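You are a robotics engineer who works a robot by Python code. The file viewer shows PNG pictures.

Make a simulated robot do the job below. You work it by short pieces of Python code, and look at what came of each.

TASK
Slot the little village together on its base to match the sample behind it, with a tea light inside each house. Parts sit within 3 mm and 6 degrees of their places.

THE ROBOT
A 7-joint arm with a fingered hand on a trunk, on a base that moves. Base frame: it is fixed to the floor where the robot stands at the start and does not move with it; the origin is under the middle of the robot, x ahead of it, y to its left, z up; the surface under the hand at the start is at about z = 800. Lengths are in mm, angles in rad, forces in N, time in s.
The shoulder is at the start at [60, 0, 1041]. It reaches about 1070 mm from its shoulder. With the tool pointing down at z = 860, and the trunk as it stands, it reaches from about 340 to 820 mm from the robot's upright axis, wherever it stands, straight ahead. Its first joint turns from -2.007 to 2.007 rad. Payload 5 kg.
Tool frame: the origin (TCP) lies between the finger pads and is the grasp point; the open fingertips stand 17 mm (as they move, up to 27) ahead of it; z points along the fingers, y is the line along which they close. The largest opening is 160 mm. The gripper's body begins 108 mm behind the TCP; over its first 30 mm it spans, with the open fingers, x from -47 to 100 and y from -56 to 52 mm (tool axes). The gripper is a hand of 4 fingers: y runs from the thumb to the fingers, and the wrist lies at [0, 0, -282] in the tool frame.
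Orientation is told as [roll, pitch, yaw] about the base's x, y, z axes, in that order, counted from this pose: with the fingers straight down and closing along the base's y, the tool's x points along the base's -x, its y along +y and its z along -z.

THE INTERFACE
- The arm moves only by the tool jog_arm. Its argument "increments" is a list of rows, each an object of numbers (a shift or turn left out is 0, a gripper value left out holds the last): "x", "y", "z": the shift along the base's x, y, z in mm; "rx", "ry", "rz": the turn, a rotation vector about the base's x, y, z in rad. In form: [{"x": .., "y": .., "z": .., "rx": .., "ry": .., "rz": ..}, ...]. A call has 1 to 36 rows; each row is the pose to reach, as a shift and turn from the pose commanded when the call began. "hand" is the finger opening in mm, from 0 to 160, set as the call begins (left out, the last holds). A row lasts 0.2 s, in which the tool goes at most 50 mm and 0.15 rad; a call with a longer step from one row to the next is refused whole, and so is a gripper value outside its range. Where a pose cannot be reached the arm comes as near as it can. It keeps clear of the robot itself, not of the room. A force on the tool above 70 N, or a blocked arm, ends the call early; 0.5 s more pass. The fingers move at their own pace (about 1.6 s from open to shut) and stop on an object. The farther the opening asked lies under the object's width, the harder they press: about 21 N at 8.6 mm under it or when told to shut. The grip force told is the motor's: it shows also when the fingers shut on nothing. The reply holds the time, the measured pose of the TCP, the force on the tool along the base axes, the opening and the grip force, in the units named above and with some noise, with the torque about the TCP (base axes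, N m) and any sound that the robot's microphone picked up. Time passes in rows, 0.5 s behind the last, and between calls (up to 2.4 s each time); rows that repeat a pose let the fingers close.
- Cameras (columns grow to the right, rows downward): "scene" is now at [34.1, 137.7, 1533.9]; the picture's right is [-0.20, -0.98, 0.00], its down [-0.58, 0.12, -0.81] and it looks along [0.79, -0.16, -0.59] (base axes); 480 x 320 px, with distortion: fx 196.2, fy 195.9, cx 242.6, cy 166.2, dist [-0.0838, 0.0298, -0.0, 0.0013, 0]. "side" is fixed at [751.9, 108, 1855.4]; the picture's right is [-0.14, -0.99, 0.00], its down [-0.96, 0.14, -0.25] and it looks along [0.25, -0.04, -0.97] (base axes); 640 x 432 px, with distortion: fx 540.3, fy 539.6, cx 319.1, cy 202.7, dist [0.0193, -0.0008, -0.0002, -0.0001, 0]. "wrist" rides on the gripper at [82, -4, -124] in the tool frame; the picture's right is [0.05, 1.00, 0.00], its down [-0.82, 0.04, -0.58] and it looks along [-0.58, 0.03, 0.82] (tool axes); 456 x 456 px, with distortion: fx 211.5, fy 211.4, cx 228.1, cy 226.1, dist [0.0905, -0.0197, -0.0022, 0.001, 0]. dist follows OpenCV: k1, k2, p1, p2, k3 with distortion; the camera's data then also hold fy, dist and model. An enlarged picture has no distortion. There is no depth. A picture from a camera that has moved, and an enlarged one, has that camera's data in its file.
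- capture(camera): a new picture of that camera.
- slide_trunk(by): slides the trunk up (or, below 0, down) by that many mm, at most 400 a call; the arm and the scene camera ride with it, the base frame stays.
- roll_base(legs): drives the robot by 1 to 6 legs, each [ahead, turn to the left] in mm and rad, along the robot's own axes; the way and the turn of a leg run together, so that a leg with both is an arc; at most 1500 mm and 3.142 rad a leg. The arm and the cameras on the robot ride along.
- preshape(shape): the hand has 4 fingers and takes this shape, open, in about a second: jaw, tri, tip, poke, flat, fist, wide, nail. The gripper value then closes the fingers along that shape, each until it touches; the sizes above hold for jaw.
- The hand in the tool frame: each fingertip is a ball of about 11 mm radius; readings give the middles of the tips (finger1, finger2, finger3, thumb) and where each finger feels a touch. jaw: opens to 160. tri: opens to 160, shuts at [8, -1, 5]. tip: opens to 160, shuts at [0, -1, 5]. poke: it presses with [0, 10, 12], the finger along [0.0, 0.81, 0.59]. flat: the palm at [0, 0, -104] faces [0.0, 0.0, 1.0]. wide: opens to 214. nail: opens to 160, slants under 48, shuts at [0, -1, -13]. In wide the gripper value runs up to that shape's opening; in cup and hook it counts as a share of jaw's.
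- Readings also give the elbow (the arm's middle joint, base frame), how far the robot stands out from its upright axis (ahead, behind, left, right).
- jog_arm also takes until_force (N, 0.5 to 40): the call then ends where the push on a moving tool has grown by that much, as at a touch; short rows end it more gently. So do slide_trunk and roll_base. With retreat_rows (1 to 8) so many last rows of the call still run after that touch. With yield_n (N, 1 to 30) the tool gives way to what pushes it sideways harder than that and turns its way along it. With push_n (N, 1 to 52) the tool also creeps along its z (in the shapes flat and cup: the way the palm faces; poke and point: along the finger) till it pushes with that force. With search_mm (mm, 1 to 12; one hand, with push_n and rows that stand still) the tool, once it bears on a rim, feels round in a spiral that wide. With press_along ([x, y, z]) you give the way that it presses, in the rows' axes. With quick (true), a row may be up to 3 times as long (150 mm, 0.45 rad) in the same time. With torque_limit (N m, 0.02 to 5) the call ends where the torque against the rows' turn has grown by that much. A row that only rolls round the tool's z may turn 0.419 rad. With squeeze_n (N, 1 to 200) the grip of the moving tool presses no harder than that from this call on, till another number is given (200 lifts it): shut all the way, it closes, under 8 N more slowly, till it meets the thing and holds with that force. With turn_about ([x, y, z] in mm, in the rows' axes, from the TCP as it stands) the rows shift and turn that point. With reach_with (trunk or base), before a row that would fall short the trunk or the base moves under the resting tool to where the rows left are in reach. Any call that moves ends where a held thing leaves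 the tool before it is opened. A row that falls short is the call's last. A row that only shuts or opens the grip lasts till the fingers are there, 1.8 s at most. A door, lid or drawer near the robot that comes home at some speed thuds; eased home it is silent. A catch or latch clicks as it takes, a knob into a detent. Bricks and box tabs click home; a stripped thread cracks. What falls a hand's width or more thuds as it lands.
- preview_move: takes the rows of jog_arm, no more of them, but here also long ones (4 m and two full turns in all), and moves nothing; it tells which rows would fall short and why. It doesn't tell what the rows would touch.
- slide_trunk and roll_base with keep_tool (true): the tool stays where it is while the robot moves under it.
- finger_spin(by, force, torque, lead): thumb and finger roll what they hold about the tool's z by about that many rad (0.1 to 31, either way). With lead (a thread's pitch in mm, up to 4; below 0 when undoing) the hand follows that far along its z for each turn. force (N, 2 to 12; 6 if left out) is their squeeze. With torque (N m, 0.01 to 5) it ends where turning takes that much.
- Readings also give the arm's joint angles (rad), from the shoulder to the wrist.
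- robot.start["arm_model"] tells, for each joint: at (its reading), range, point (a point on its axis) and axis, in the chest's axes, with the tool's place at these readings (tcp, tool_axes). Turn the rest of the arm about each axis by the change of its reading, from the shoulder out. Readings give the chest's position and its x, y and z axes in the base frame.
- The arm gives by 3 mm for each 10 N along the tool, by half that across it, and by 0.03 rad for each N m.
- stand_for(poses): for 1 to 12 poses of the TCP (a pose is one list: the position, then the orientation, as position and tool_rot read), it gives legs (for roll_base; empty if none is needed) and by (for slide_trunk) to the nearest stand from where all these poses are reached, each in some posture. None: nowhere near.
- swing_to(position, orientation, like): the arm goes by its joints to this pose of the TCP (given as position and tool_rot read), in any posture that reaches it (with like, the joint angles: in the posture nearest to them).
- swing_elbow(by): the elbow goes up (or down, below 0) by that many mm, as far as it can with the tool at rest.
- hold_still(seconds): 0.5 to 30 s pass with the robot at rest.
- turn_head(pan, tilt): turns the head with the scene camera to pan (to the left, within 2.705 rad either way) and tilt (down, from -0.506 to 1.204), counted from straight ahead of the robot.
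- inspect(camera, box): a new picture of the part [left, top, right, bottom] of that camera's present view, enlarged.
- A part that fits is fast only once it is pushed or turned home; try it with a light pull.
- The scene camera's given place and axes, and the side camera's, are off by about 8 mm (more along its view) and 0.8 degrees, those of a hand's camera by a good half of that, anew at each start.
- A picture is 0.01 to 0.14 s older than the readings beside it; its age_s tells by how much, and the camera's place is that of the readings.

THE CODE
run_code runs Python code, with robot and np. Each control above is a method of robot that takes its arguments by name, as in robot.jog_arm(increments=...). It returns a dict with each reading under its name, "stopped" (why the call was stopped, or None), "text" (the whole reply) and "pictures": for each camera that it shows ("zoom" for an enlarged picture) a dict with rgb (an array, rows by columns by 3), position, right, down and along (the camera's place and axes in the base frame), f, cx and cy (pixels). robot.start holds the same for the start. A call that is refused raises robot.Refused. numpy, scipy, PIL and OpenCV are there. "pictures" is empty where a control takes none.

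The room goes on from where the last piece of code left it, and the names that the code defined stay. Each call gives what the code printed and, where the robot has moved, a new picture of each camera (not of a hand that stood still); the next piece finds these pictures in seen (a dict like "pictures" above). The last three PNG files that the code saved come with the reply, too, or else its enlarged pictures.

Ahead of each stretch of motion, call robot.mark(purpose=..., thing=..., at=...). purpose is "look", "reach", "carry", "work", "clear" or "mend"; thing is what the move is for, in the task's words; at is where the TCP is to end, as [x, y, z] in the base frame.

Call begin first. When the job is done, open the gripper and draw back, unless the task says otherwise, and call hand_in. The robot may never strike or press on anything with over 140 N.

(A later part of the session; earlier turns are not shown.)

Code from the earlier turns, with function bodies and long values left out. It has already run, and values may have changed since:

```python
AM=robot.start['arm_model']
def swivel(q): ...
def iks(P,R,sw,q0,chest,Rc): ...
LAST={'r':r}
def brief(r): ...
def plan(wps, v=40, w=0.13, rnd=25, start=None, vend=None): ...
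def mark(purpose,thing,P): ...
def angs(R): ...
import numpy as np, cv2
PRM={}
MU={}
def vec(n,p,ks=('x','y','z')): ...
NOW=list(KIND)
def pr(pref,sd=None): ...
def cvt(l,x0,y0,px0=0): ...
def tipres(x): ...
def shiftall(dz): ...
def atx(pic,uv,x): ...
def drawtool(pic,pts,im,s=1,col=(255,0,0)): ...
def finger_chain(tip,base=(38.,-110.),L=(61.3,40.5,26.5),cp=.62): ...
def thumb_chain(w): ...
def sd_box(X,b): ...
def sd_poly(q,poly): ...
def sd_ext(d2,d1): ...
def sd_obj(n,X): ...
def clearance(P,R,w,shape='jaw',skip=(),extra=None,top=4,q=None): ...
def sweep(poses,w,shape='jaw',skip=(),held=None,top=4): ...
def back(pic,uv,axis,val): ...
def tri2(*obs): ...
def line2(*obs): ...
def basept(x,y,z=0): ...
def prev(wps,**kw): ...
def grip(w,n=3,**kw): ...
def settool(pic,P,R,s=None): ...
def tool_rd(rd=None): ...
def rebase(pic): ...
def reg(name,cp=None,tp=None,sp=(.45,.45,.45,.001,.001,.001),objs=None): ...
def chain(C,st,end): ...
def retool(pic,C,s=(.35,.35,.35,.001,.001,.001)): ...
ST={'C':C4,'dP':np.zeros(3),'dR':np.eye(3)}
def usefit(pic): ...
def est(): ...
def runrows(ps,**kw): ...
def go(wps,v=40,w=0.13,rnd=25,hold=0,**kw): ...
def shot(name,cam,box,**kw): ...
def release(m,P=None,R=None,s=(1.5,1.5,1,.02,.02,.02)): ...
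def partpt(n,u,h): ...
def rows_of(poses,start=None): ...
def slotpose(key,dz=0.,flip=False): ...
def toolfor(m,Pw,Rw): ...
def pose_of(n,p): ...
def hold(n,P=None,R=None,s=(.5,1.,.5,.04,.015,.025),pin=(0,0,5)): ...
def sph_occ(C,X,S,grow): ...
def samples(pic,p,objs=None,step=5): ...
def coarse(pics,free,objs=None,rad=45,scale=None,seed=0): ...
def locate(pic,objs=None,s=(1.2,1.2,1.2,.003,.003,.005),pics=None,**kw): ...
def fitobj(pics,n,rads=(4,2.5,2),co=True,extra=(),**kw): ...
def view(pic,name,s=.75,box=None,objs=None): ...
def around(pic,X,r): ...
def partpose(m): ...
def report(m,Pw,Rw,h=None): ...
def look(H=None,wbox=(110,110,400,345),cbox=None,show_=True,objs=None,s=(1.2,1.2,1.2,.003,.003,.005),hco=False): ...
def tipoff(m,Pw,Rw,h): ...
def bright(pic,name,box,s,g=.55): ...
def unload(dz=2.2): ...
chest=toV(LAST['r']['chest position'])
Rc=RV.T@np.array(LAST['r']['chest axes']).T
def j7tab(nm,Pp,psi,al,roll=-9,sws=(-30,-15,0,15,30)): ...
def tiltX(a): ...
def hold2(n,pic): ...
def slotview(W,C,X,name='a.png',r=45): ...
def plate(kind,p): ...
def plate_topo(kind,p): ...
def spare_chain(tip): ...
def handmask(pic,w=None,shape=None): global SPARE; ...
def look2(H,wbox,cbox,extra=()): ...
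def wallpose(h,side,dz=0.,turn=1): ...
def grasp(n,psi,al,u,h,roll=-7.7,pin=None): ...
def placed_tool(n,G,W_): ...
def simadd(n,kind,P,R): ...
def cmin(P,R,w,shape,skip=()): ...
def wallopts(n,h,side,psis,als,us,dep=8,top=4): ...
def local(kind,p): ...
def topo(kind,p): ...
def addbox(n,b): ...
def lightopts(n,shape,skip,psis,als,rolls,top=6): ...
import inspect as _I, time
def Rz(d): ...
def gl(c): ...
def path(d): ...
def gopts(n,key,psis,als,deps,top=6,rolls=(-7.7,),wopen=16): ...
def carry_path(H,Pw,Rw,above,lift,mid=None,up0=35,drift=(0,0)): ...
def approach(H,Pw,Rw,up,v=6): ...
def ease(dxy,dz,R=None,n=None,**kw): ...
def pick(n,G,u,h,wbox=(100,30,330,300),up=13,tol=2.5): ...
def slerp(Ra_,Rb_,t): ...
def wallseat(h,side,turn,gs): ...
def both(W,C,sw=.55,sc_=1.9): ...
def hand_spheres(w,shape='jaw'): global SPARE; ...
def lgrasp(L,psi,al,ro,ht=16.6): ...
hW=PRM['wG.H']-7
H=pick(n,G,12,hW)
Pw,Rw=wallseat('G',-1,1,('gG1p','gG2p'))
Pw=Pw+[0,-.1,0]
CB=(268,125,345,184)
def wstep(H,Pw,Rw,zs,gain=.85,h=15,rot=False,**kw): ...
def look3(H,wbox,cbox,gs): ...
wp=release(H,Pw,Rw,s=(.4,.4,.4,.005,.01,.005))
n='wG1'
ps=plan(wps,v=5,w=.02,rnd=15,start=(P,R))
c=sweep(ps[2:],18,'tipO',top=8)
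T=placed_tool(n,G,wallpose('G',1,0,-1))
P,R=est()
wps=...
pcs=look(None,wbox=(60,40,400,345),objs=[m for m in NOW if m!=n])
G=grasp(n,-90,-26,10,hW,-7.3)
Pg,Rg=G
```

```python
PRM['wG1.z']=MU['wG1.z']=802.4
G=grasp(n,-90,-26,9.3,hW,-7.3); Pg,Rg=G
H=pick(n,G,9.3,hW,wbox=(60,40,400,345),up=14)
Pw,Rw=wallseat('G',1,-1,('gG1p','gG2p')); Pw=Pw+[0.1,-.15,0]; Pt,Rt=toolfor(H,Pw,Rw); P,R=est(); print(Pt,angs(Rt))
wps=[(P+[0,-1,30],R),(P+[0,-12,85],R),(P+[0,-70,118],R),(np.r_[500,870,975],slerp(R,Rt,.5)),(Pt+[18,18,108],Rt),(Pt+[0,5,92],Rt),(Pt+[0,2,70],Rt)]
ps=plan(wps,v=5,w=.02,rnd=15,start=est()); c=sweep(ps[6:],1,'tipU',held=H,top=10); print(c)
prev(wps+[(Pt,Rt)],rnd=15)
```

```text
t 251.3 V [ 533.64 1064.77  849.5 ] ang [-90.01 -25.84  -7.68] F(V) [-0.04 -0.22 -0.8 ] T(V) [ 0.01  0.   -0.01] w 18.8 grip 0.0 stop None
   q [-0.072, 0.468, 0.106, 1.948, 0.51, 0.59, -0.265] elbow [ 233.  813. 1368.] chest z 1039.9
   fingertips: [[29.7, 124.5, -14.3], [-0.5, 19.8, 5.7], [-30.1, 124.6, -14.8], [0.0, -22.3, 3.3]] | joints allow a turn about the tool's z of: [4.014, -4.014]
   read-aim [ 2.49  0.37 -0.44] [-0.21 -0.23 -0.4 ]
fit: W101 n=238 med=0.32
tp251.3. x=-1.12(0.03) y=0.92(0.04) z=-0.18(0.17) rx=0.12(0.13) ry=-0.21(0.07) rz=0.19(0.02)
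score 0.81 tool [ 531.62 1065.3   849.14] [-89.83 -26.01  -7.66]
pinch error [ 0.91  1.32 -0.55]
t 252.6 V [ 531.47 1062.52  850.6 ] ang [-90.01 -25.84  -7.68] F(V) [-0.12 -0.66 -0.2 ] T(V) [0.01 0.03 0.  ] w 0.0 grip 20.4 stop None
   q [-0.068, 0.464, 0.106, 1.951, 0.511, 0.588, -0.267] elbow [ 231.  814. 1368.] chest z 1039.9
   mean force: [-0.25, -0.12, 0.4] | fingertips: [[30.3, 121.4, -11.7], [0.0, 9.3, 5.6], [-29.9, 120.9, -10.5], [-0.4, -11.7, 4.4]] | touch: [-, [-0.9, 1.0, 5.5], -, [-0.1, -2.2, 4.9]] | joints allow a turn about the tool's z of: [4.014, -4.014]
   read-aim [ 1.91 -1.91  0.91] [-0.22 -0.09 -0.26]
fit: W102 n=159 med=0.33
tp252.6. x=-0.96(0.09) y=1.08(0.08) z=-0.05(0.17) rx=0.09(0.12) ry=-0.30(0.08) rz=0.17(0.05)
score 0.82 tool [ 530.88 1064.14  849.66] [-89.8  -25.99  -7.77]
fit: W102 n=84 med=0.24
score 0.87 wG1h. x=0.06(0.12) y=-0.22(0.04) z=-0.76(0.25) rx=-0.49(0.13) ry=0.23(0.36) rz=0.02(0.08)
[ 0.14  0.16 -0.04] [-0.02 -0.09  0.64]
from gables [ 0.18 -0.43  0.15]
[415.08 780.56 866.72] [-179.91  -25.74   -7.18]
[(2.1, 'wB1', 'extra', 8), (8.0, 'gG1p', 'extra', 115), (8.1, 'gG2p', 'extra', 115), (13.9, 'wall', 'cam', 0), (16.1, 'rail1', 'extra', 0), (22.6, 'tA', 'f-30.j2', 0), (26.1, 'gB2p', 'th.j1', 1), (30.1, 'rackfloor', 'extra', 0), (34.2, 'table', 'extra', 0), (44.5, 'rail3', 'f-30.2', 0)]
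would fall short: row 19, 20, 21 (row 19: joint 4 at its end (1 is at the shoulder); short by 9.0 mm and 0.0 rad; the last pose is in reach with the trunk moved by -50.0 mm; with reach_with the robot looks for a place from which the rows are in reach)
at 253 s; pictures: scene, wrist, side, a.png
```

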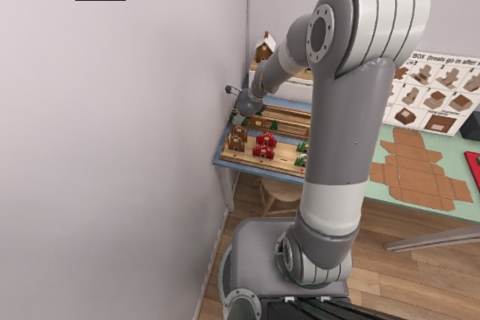

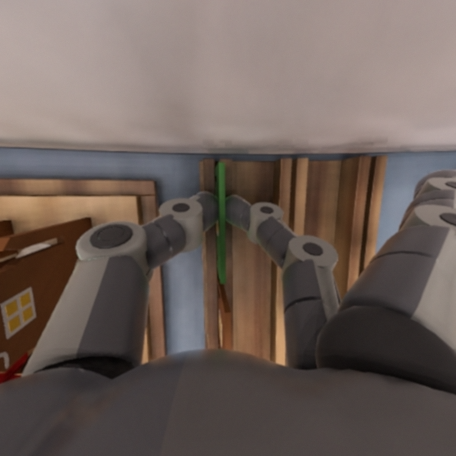

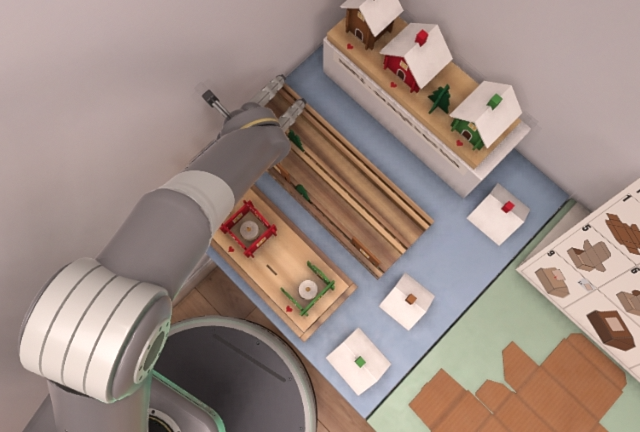

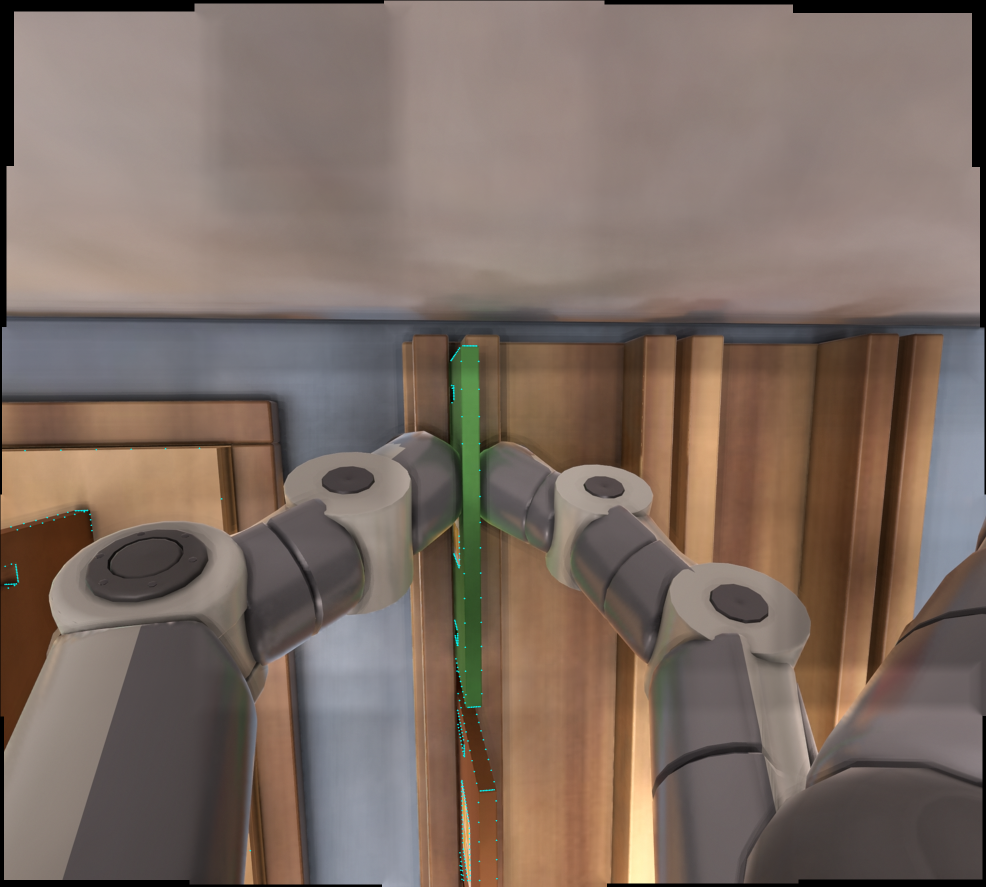

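```python
print(AM['range'])
for dz in (0,-40,-60,-80,-100):
    o=[]
    for up in (0,70):
        for sw in (0,10):
            q,e=iks(Pt+[0,0,up],Rt,sw,np.array([-.2,.1,-.3,2.5,-.8,.3,2.]),chest+[0,0,dz],Rc); o.append('up%d sw%d j2 %.2f j4 %.2f j5 %.2f j6 %.2f j7 %.2f'%(up,sw,q[1],q[3],q[4],q[5],q[6]))
    print(dz,' | '.join(o))
print(swivel(np.array(LAST['r']['joint angles'])))
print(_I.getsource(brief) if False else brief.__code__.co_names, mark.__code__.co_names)
```

```text
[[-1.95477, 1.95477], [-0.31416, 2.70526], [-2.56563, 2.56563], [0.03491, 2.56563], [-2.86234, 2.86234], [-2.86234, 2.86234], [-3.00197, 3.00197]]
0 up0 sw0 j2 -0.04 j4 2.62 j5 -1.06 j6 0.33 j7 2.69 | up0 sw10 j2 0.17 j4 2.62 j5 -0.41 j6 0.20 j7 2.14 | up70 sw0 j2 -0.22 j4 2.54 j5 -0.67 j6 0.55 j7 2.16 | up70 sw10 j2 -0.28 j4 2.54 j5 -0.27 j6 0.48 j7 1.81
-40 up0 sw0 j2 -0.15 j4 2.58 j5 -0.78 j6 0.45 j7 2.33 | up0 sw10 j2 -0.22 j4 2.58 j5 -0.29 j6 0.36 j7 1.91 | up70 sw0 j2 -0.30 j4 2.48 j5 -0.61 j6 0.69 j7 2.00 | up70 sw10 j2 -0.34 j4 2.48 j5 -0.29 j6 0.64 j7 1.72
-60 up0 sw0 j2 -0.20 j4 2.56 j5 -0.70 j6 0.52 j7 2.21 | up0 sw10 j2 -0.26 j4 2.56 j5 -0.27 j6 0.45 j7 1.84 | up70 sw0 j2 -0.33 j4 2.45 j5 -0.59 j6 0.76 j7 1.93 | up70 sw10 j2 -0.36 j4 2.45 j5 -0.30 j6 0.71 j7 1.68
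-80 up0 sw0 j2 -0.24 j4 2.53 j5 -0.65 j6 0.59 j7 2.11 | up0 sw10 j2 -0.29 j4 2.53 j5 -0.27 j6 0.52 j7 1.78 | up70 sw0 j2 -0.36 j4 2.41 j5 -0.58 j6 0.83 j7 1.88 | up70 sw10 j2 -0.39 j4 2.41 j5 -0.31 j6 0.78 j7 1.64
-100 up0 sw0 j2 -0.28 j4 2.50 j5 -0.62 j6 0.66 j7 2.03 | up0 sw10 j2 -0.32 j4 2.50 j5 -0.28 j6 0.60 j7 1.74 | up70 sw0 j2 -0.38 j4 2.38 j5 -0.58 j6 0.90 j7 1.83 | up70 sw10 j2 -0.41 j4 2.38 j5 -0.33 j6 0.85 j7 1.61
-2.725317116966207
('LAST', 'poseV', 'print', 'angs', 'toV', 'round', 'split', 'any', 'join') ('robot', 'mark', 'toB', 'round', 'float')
at 253 s; pictures: none, as the robot has not moved
```

```python
wps=[(P+[0,0,30],R),(P+[10,-1,70],R),(P+[14,-12,105],R),(P+[10,-80,120],R),(np.r_[505,870,975],slerp(R,Rt,.5)),(Pt+[22,18,108],Rt),(Pt+[3,5,92],Rt),(Pt+[0,2,72],Rt)]
ps=plan(wps,v=5,w=.02,rnd=12,start=est()); c=sweep(ps[6:],1,'tipU',held=H,top=10); print(c)
prev(wps,rnd=12)
prev(wps+[(Pt+[-3,-2,64],Rt)],rnd=12)
```

```text
[(9.3, 'gG1p', 'extra', 120), (9.5, 'gG2p', 'extra', 120), (10.5, 'wB1', 'extra', 4), (12.4, 'wall', 'cam', 0), (16.4, 'rail1', 'extra', 0), (24.2, 'tA', 'f-30.j2', 0), (26.9, 'gB2p', 'th.j1', 0), (30.4, 'rackfloor', 'extra', 0), (34.5, 'table', 'extra', 0), (42.7, 'tB', 'extra', 40)]
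every row is in reach
every row is in reach
at 253 s; pictures: scene, wrist, side
```

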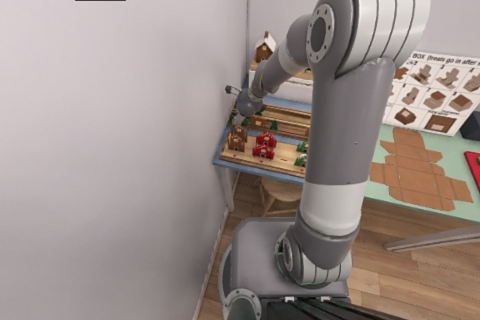

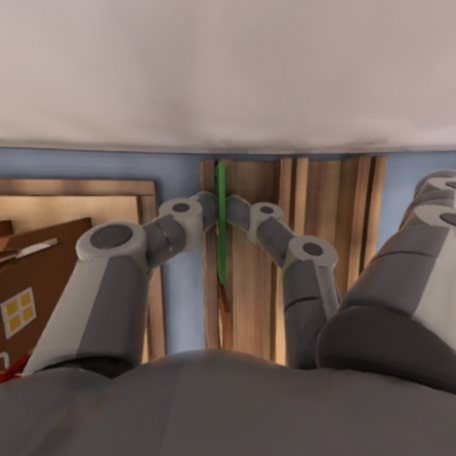

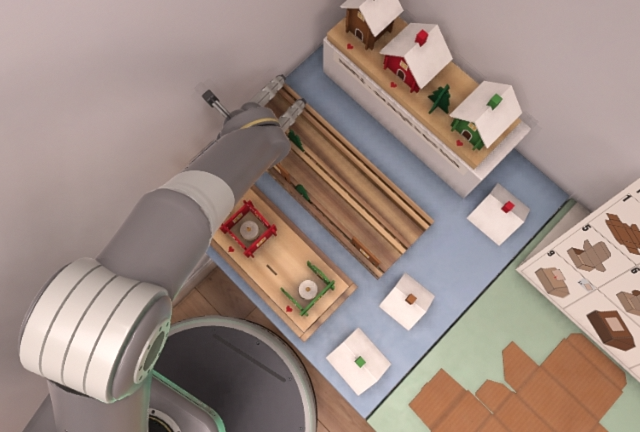

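```python
wps[-1]=(Pt+[0,1,76],Rt)
mark('carry','green wall',Pt)
ps=[(P+[0,0,6],R)]+plan(wps,v=38,w=.12,rnd=12,start=(P+[0,0,6],R))
r=runrows(ps)
CB=(262,125,340,184)
W,C=look2(H,(70,90,380,345),CB); report(H,Pw,Rw,0); both(W,C,.48)
```

```text
t 257.5 V [415.79 780.95 942.9 ] ang [-179.97  -25.5    -6.93] F(V) [-0.54 -0.72  0.5 ] T(V) [ 0.02 -0.01 -0.01] w 0.0 grip 20.7 stop None
   q [0.257, -0.244, 0.246, 2.527, -0.503, 0.546, 1.99] elbow [ -21.  757. 1425.] chest z 1039.9
   fingertips: [[29.2, 94.9, 3.4], [0.0, 9.3, 5.6], [-30.2, 94.1, 4.2], [-0.3, -10.4, 3.2]] | touch: [-, [-0.3, 2.4, 5.1], -, [0.3, -1.7, 5.6]] | joints allow a turn about the tool's z of: [1.222, -5.411]
   read-aim [ 1.14 -0.74  0.62] [0.19 0.19 0.04]
fit: W103 n=968 med=0.31
tp257.5. x=-2.02(0.04) y=1.74(0.06) z=-0.24(0.06) rx=-0.16(0.02) ry=0.20(0.02) rz=0.26(0.01)
score 0.81 tool [414.02 782.23 942.53] [-179.88  -25.45   -7.02]
fit: C103 n=521 med=0.19
fit: W103 n=120 med=0.18 C103 n=25 med=0.23
score 0.00 wG1h. x=-0.02(0.10) y=0.25(0.03) z=-1.53(0.22) rx=-0.27(0.07) ry=0.48(0.18) rz=0.14(0.05)
fit: W103 n=1072 med=0.27 C103 n=538 med=0.20
wG1h. x=-0.02(0.11) y=0.25(0.03) z=-1.52(0.23) rx=-0.27(0.07) ry=0.48(0.18) rz=0.14(0.05)
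offset at h=0.0 (part axes: across, along, up) [-1.58 -1.54 76.51] angles (in-plane, tilt, yaw) [-0.03  0.38  0.11]
at 257 s; pictures: scene, wrist, side, a.png
```

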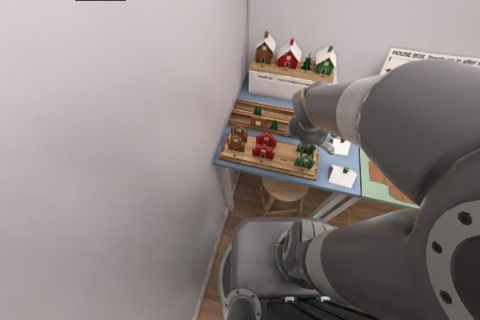

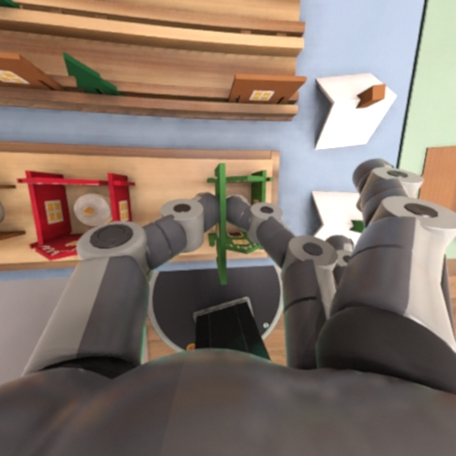

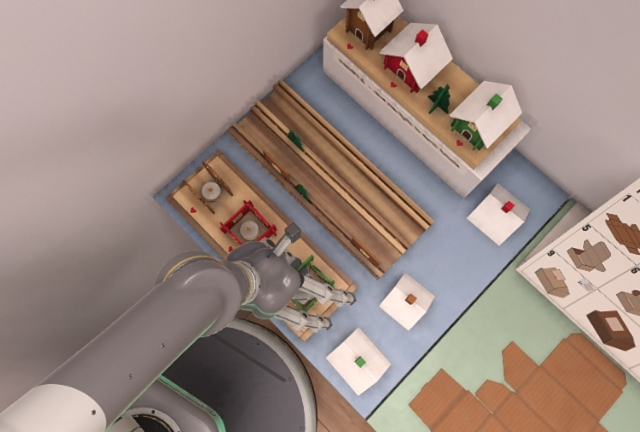

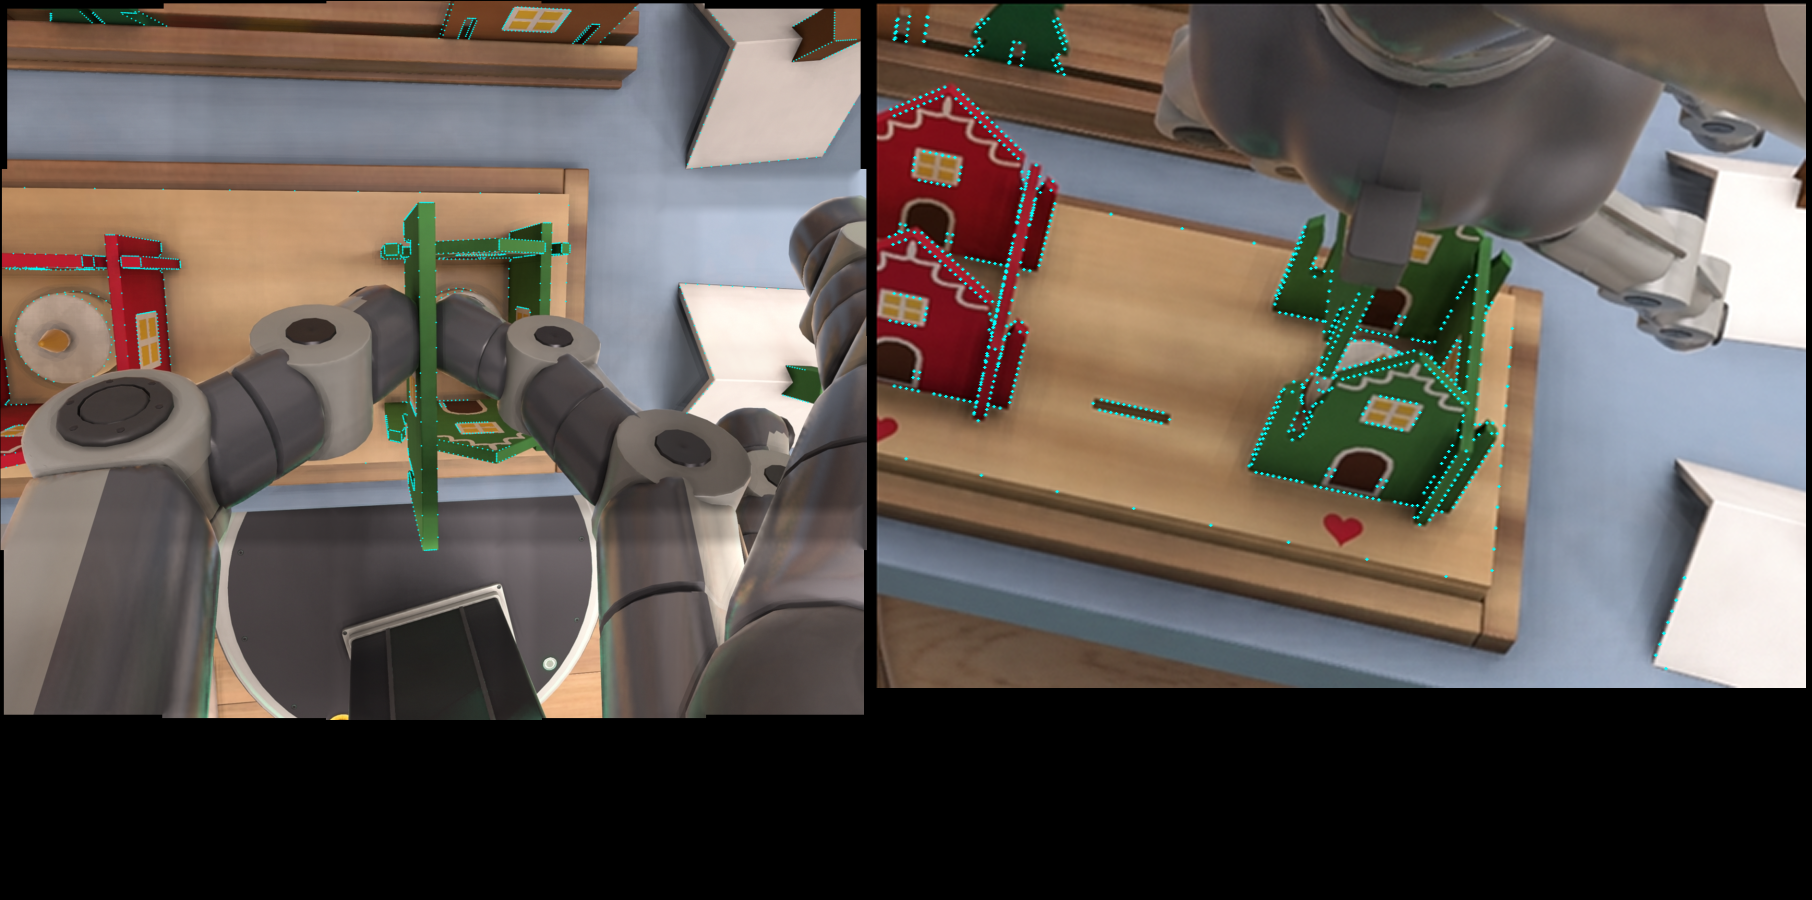

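```python
r=wstep(H,Pw,Rw,(73,70,69),gain=.85)
W,C=look2(H,(70,90,380,345),CB); report(H,Pw,Rw,0); print(tipoff(H,Pw,Rw,15)); both(W,C,.48)
```

```text
t 258.5 V [418.22 779.52 937.1 ] ang [179.97 -25.44  -6.93] F(V) [ 0.72 -0.54 -0.3 ] T(V) [-0.03 -0.    0.  ] w 0.0 grip 21.7 stop None
   q [0.269, -0.223, 0.253, 2.532, -0.515, 0.52, 2.012] elbow [ -15.  757. 1427.] chest z 1039.9
   fingertips: [[29.2, 94.9, 3.4], [0.0, 9.3, 5.6], [-30.2, 94.1, 4.2], [-0.3, -10.4, 3.2]] | touch: [-, [-0.1, 2.2, 4.5], -, [0.3, -1.8, 5.4]] | joints allow a turn about the tool's z of: [1.396, -5.411]
   read-aim [ 3.06 -1.53  1.58] [ 0.05  0.02 -0.06]
fit: W104 n=941 med=0.32
tp258.5. x=-0.91(0.04) y=1.51(0.06) z=0.80(0.06) rx=-0.17(0.03) ry=0.27(0.02) rz=0.26(0.01)
score 0.86 tool [416.44 780.74 936.06] [-179.88  -25.38   -7.04]
fit: C104 n=523 med=0.19
fit: W104 n=123 med=0.16 C104 n=27 med=0.15
score 0.00 wG1h. x=-0.02(0.10) y=0.25(0.03) z=-1.54(0.21) rx=-0.27(0.07) ry=0.50(0.18) rz=0.14(0.05)
fit: W104 n=1056 med=0.29 C104 n=545 med=0.20
wG1h. x=-0.02(0.10) y=0.25(0.03) z=-1.54(0.22) rx=-0.27(0.07) ry=0.49(0.18) rz=0.14(0.05)
offset at h=0.0 (part axes: across, along, up) [-0.08  0.83 70.06] angles (in-plane, tilt, yaw) [-0.09  0.36  0.12]
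[ 0.86 -0.02 70.06]
at 258 s; pictures: scene, wrist, side, a.png
```

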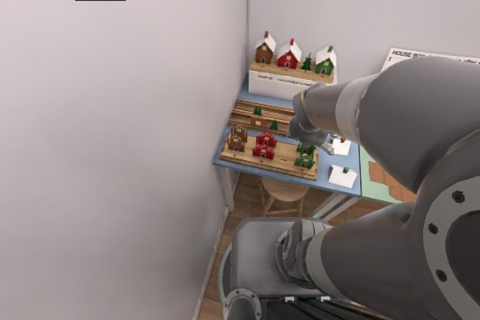

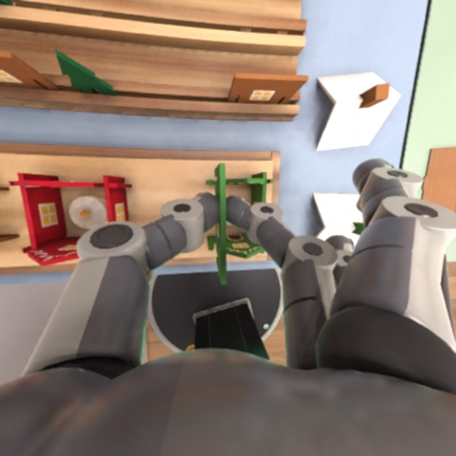

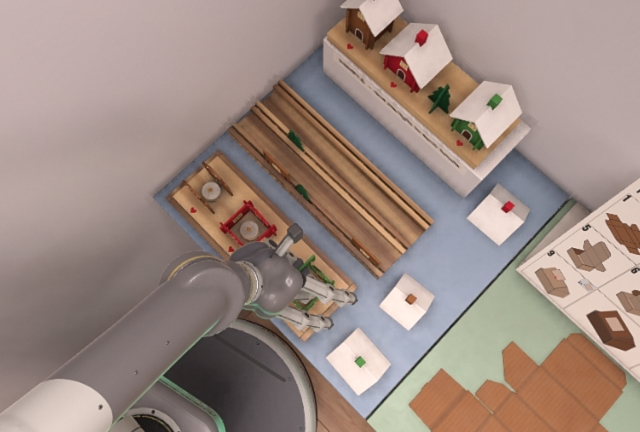

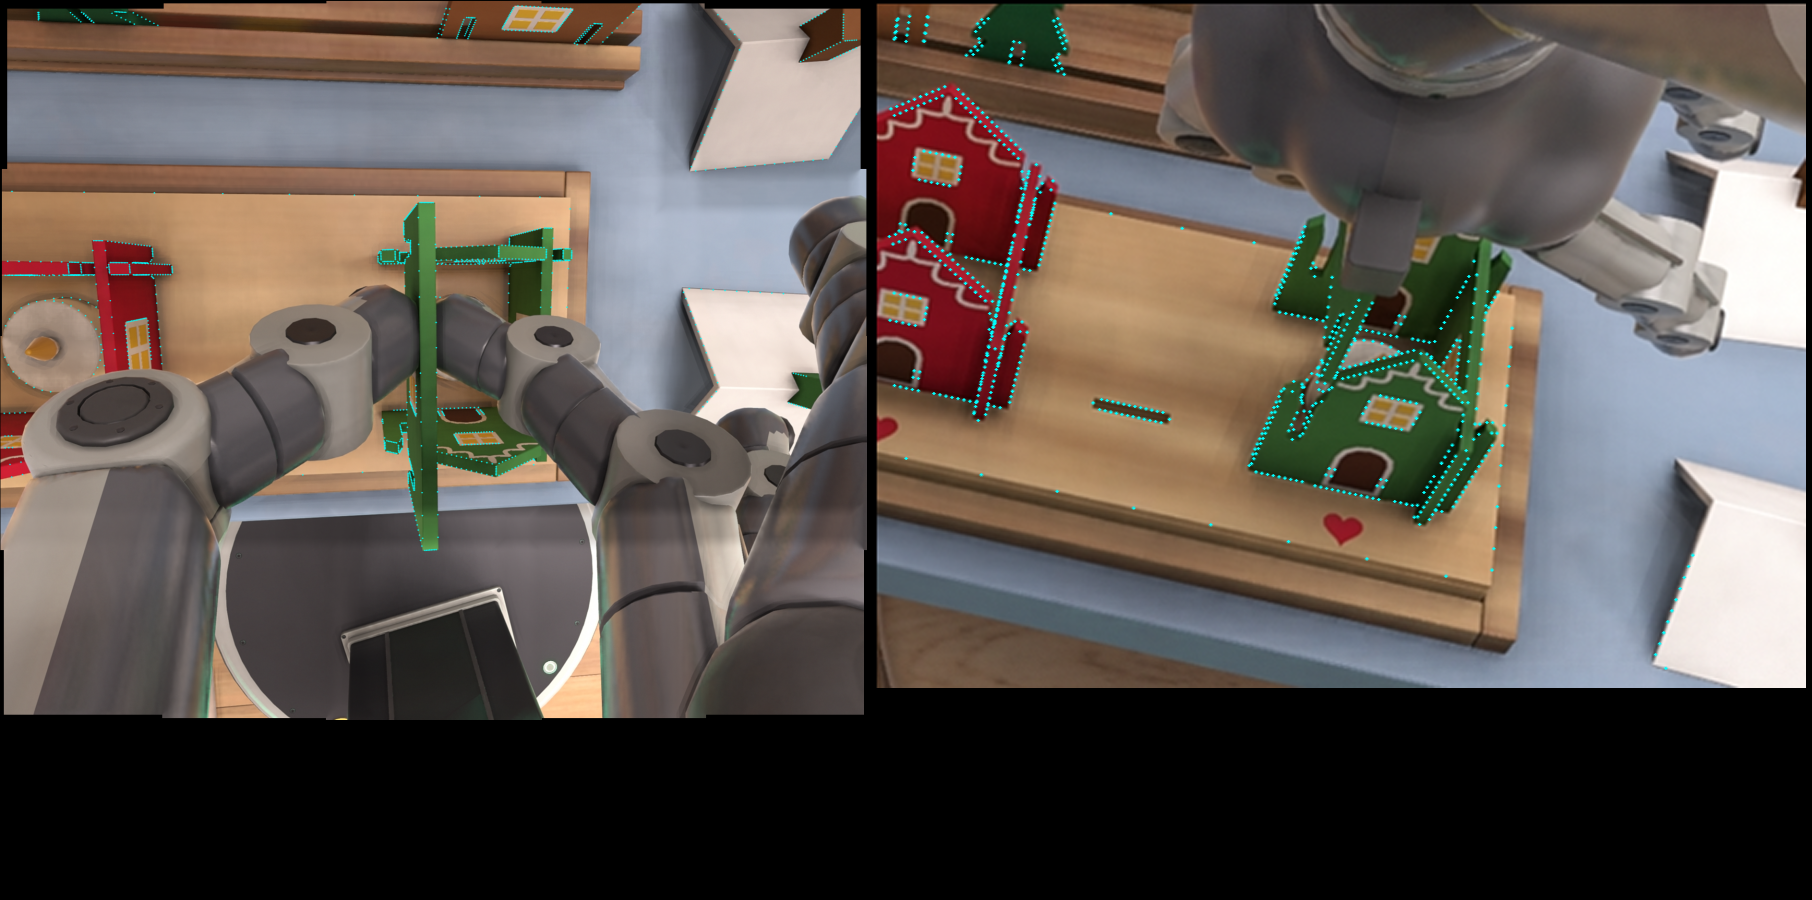

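```python
def trunk(by,**kw):
    global chest
    c0=LAST['r']['chest position'][2]
    r=brief(robot.slide_trunk(by=by,**kw)); dz=r['chest position'][2]-c0
    ST['C']=(ST['C'][0]+[0,0,dz],ST['C'][1]); chest=chest+[0,0,dz]; print('   trunk moved',dz,'read-est',tool_rd()[0]-est()[0]); return r
pr(['scene.'])
r=trunk(-30,until_force=4)
CB=(262,122,342,182)
W,C=look3(H,(70,90,380,345),CB,('gG1p','gG2p')); pr(['scene.']); report(H,Pw,Rw,0); print(tipoff(H,Pw,Rw,15)); both(W,C,.48)
```

```text
scene. x=2.01 y=0.74 z=-7.28 rx=-0.01 ry=0.36 rz=0.62
t 261.0 V [417.96 779.84 906.7 ] ang [179.97 -25.44  -6.99] F(V) [-0.07 -0.94 -0.8 ] T(V) [ 0.03 -0.03 -0.01] w 0.0 grip 20.7 stop None
   q [0.271, -0.222, 0.255, 2.534, -0.52, 0.517, 2.021] elbow [ -12.  758. 1398.] chest z 1011.2
   fingertips: [[29.2, 94.9, 3.4], [0.0, 9.3, 5.6], [-30.2, 94.1, 4.2], [-0.3, -10.4, 3.2]] | touch: [-, [0.1, 2.4, 5.1], -, [0.0, -2.0, 4.8]]
   trunk moved -28.700000000000045 read-est [ 1.49 -0.87 -0.71]
fit: W105 n=410 med=0.29
tp261.0. x=-1.13(0.06) y=1.88(0.11) z=-0.59(0.08) rx=-0.17(0.06) ry=0.25(0.04) rz=0.29(0.01)
score 0.86 tool [416.22 781.11 905.98] [-179.85  -25.4    -7.03]
fit: W105 n=822 med=0.25 C105 n=477 med=0.20
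wG1h. x=-0.08 y=0.25 z=-1.34 rx=-0.26 ry=0.42 rz=0.10
gG1p. x=373.33 y=754.51 z=820.22 rx=-0.07 ry=0.01 rz=0.29
gG2p. x=441.83 y=754.68 z=820.20 rx=-0.04 ry=0.15 rz=0.93
scene. x=1.86 y=0.68 z=-7.57 rx=-0.01 ry=0.36 rz=0.62
offset at h=0.0 (part axes: across, along, up) [-0.45  0.59 39.75] angles (in-plane, tilt, yaw) [-0.14  0.34  0.17]
[ 0.63  0.36 39.75]
at 261 s; pictures: scene, wrist, side, a.png
```

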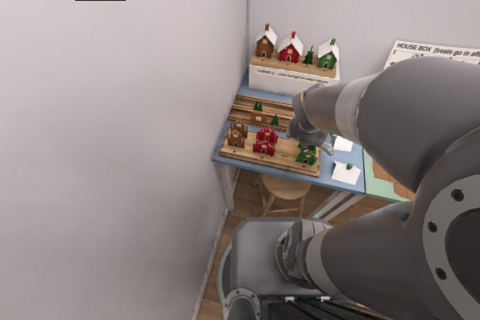

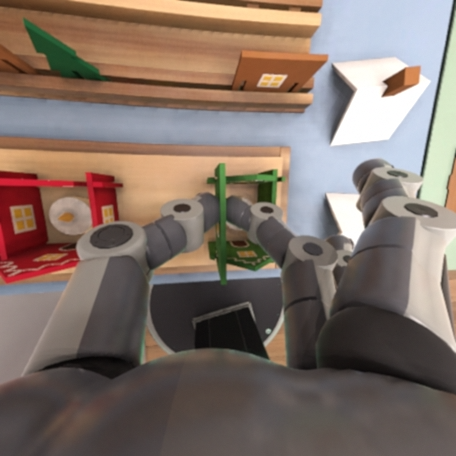

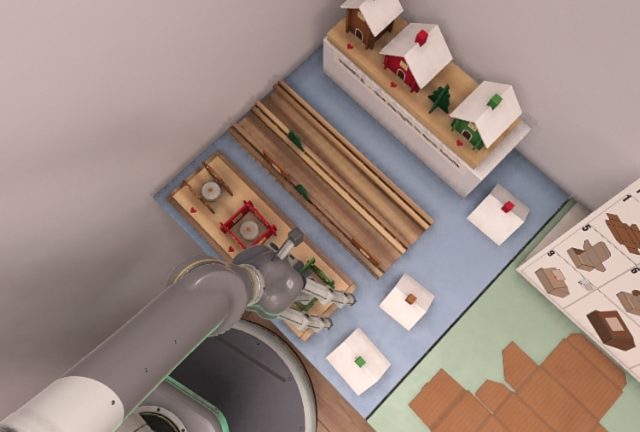

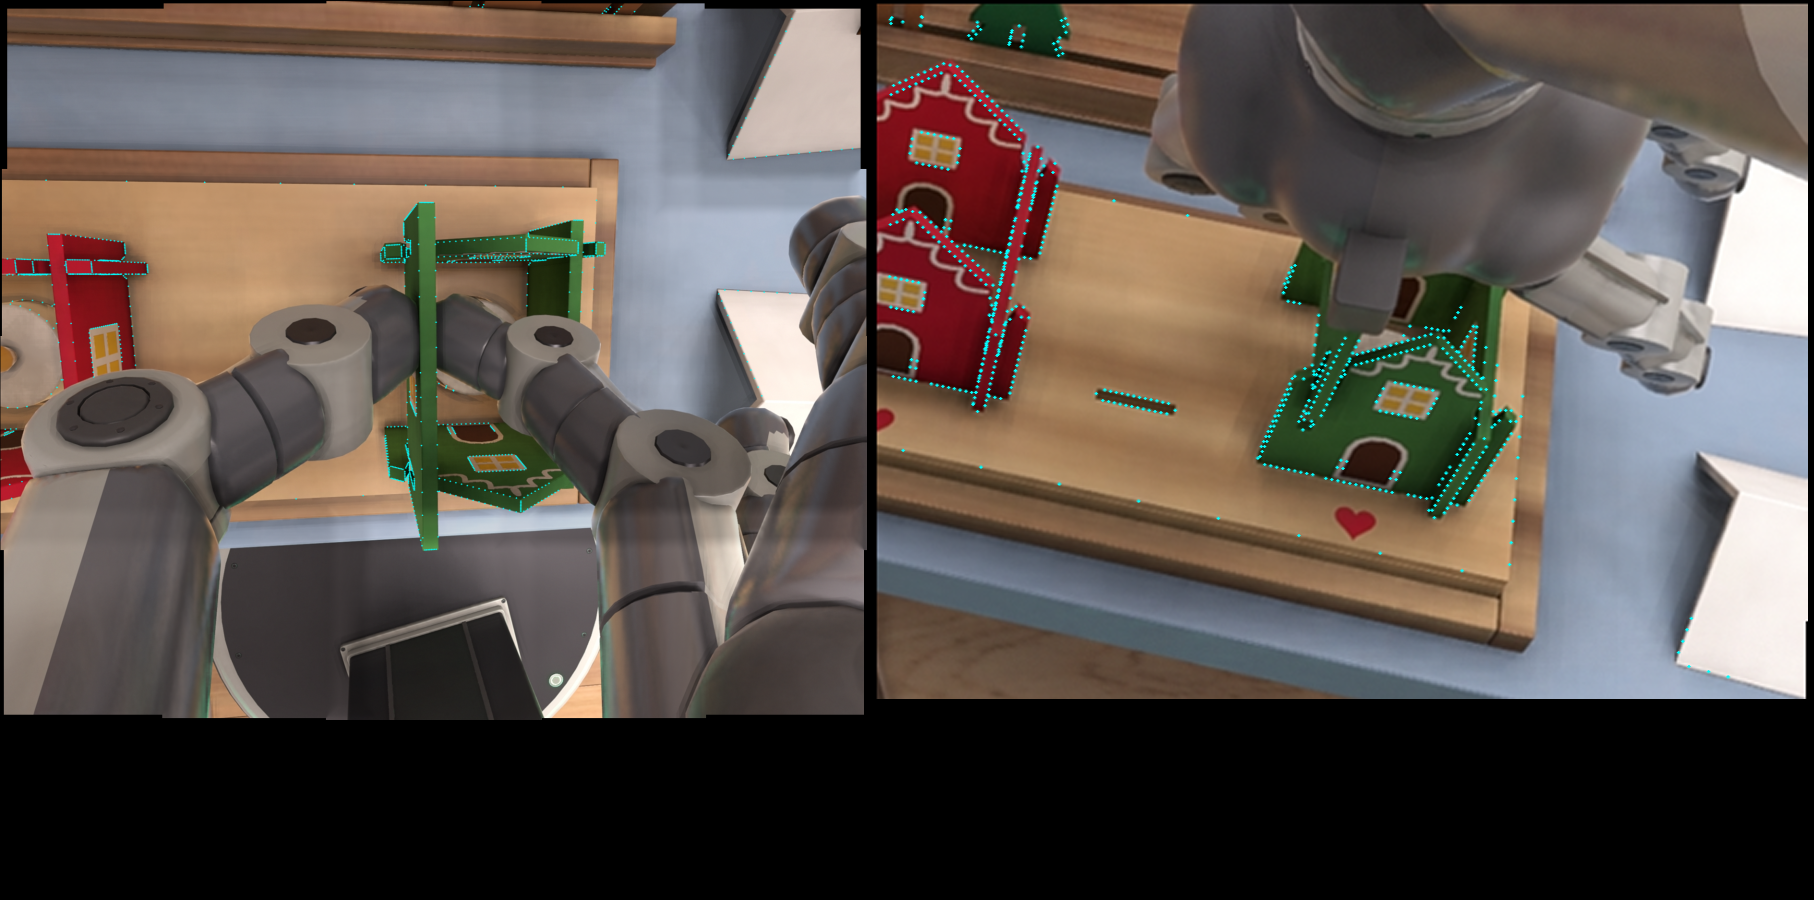

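```python
mark('work','green wall',toolfor(H,Pw,Rw)[0])
r=trunk(-24,until_force=4)
W,C=look3(H,(70,90,380,345),CB,('gG1p','gG2p')); report(H,Pw,Rw,0); print(tipoff(H,Pw,Rw,15)); both(W,C,.48)
```

```text
t 262.9 V [418.48 779.7  881.7 ] ang [-179.92  -25.44   -6.99] F(V) [-0.36  0.02 -0.7 ] T(V) [-0.03 -0.01 -0.01] w 0.0 grip 21.7 stop None
   q [0.274, -0.218, 0.258, 2.536, -0.522, 0.511, 2.026] elbow [  -9.  758. 1374.] chest z 989.3
   fingertips: [[29.2, 94.9, 3.4], [0.0, 9.3, 5.6], [-30.2, 94.1, 4.2], [-0.3, -10.4, 3.2]] | touch: [-, [0.2, 1.9, 4.5], -, [0.4, -2.7, 5.0]]
   trunk moved -21.90000000000009 read-est [ 1.98 -1.51 -1.78]
fit: W106 n=359 med=0.31
tp262.9. x=-1.22(0.04) y=1.83(0.10) z=-2.75(0.07) rx=-0.19(0.06) ry=0.27(0.05) rz=0.31(0.01)
score 0.83 tool [416.12 781.06 881.92] [-179.82  -25.38   -7.06]
fit: W106 n=746 med=0.24 C106 n=387 med=0.19
wG1h. x=-0.08 y=0.25 z=-1.38 rx=-0.24 ry=0.24 rz=0.11
gG1p. x=373.34 y=754.70 z=820.21 rx=0.03 ry=0.98 rz=0.30
gG2p. x=441.92 y=754.91 z=820.19 rx=0.02 ry=0.09 rz=0.94
offset at h=0.0 (part axes: across, along, up) [-0.37  0.33 15.8 ] angles (in-plane, tilt, yaw) [-0.34  0.37  0.17]
[ 0.42  0.27 15.8 ]
at 263 s; pictures: scene, wrist, side, a.png
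```

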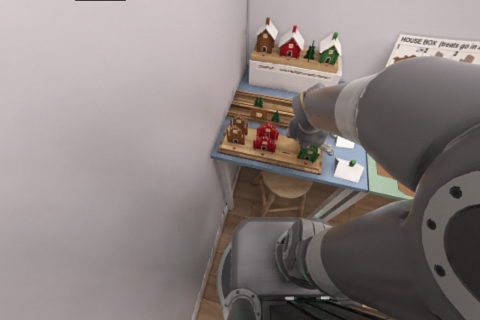

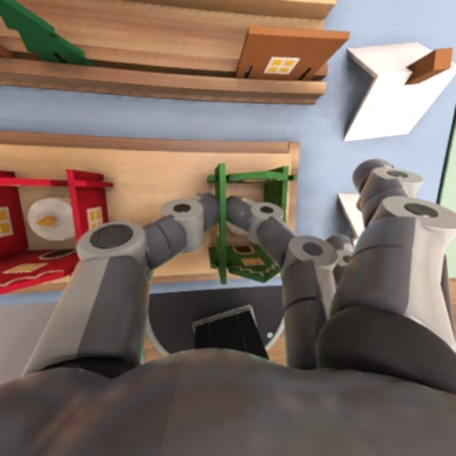

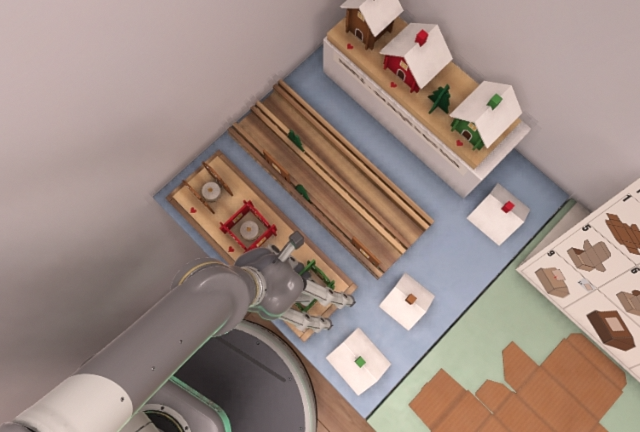

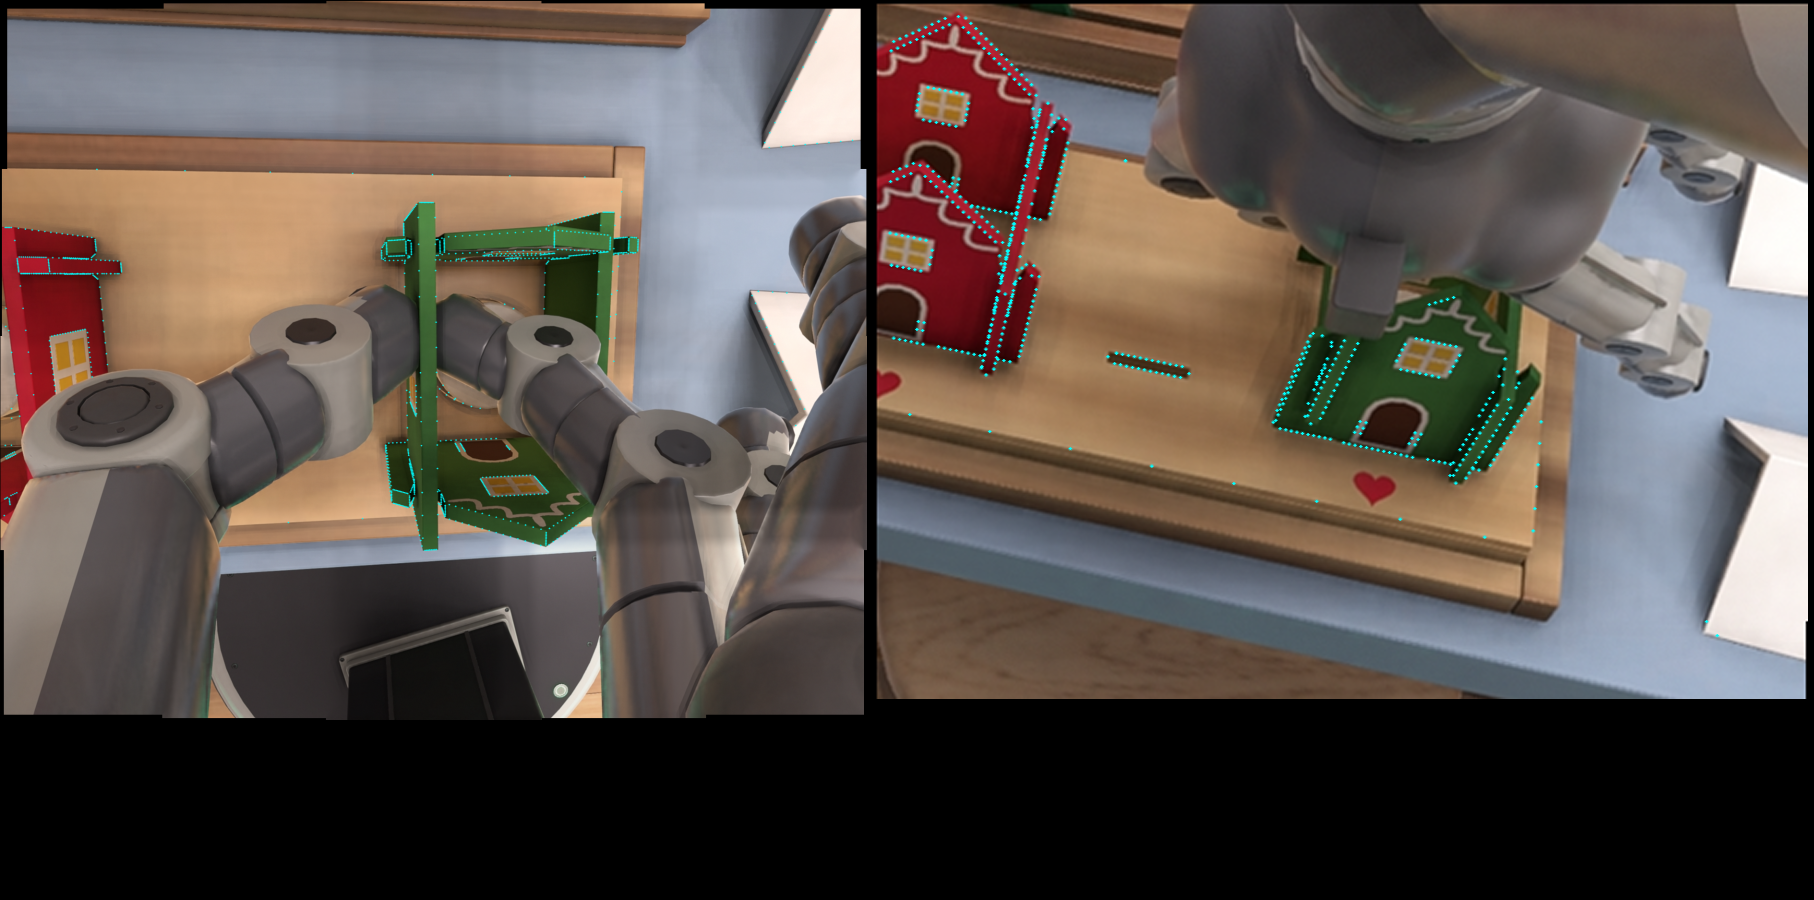

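```python
def trunk(by,**kw):
    global chest
    c0=LAST['r']['chest position'][2]
    r=brief(robot.slide_trunk(by=by,**kw)); dz=r['chest position'][2]-c0
    ST['C']=(ST['C'][0]+[0,0,by if not r['stopped'] else dz],ST['C'][1]); chest=chest+[0,0,dz]; print('   trunk moved',dz,'read-est',tool_rd()[0]-est()[0]); return r
r=trunk(-16.6,until_force=6)
W,C=look3(H,(70,90,380,345),CB,('gG1p','gG2p')); report(H,Pw,Rw,0); print(tipoff(H,Pw,Rw,15)); both(W,C,.48)
```

```text
t 264.5 V [418.24 779.38 867.2 ] ang [179.97 -25.44  -6.99] F(V) [-1.46  0.21  2.5 ] T(V) [0.03 0.   0.04] w 0.0 grip 20.9 stop None
   q [0.274, -0.225, 0.258, 2.532, -0.513, 0.52, 2.014] elbow [ -16.  759. 1357.] chest z 970.9
   fingertips: [[29.2, 94.9, 3.4], [0.0, 9.3, 5.6], [-30.2, 94.1, 4.2], [-0.3, -10.4, 3.2]] | touch: [-, [0.0, 1.6, 4.1], -, [-0.1, -1.2, 4.8]]
   trunk moved -18.399999999999977 read-est [ 2.34 -1.73  2.15]
fit: W107 n=286 med=0.28
tp264.5. x=-1.31(0.05) y=1.78(0.06) z=-1.95(0.07) rx=-0.18(0.05) ry=0.34(0.06) rz=0.32(0.02)
score 0.84 tool [416.03 781.01 866.12] [-179.81  -25.31   -7.05]
fit: W107 n=709 med=0.27 C107 n=349 med=0.24
wG1h. x=-0.19 y=0.29 z=-1.04 rx=-0.26 ry=0.24 rz=0.17
gG1p. x=373.28 y=754.45 z=819.63 rx=-0.16 ry=0.55 rz=-0.29
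gG2p. x=441.59 y=754.91 z=820.36 rx=0.04 ry=0.28 rz=-0.25
offset at h=0.0 (part axes: across, along, up) [-0.25  0.25 -0.33] angles (in-plane, tilt, yaw) [-0.42  0.36  0.13]
[ 0.36  0.16 -0.33]
at 265 s; pictures: scene, wrist, side, a.png
```

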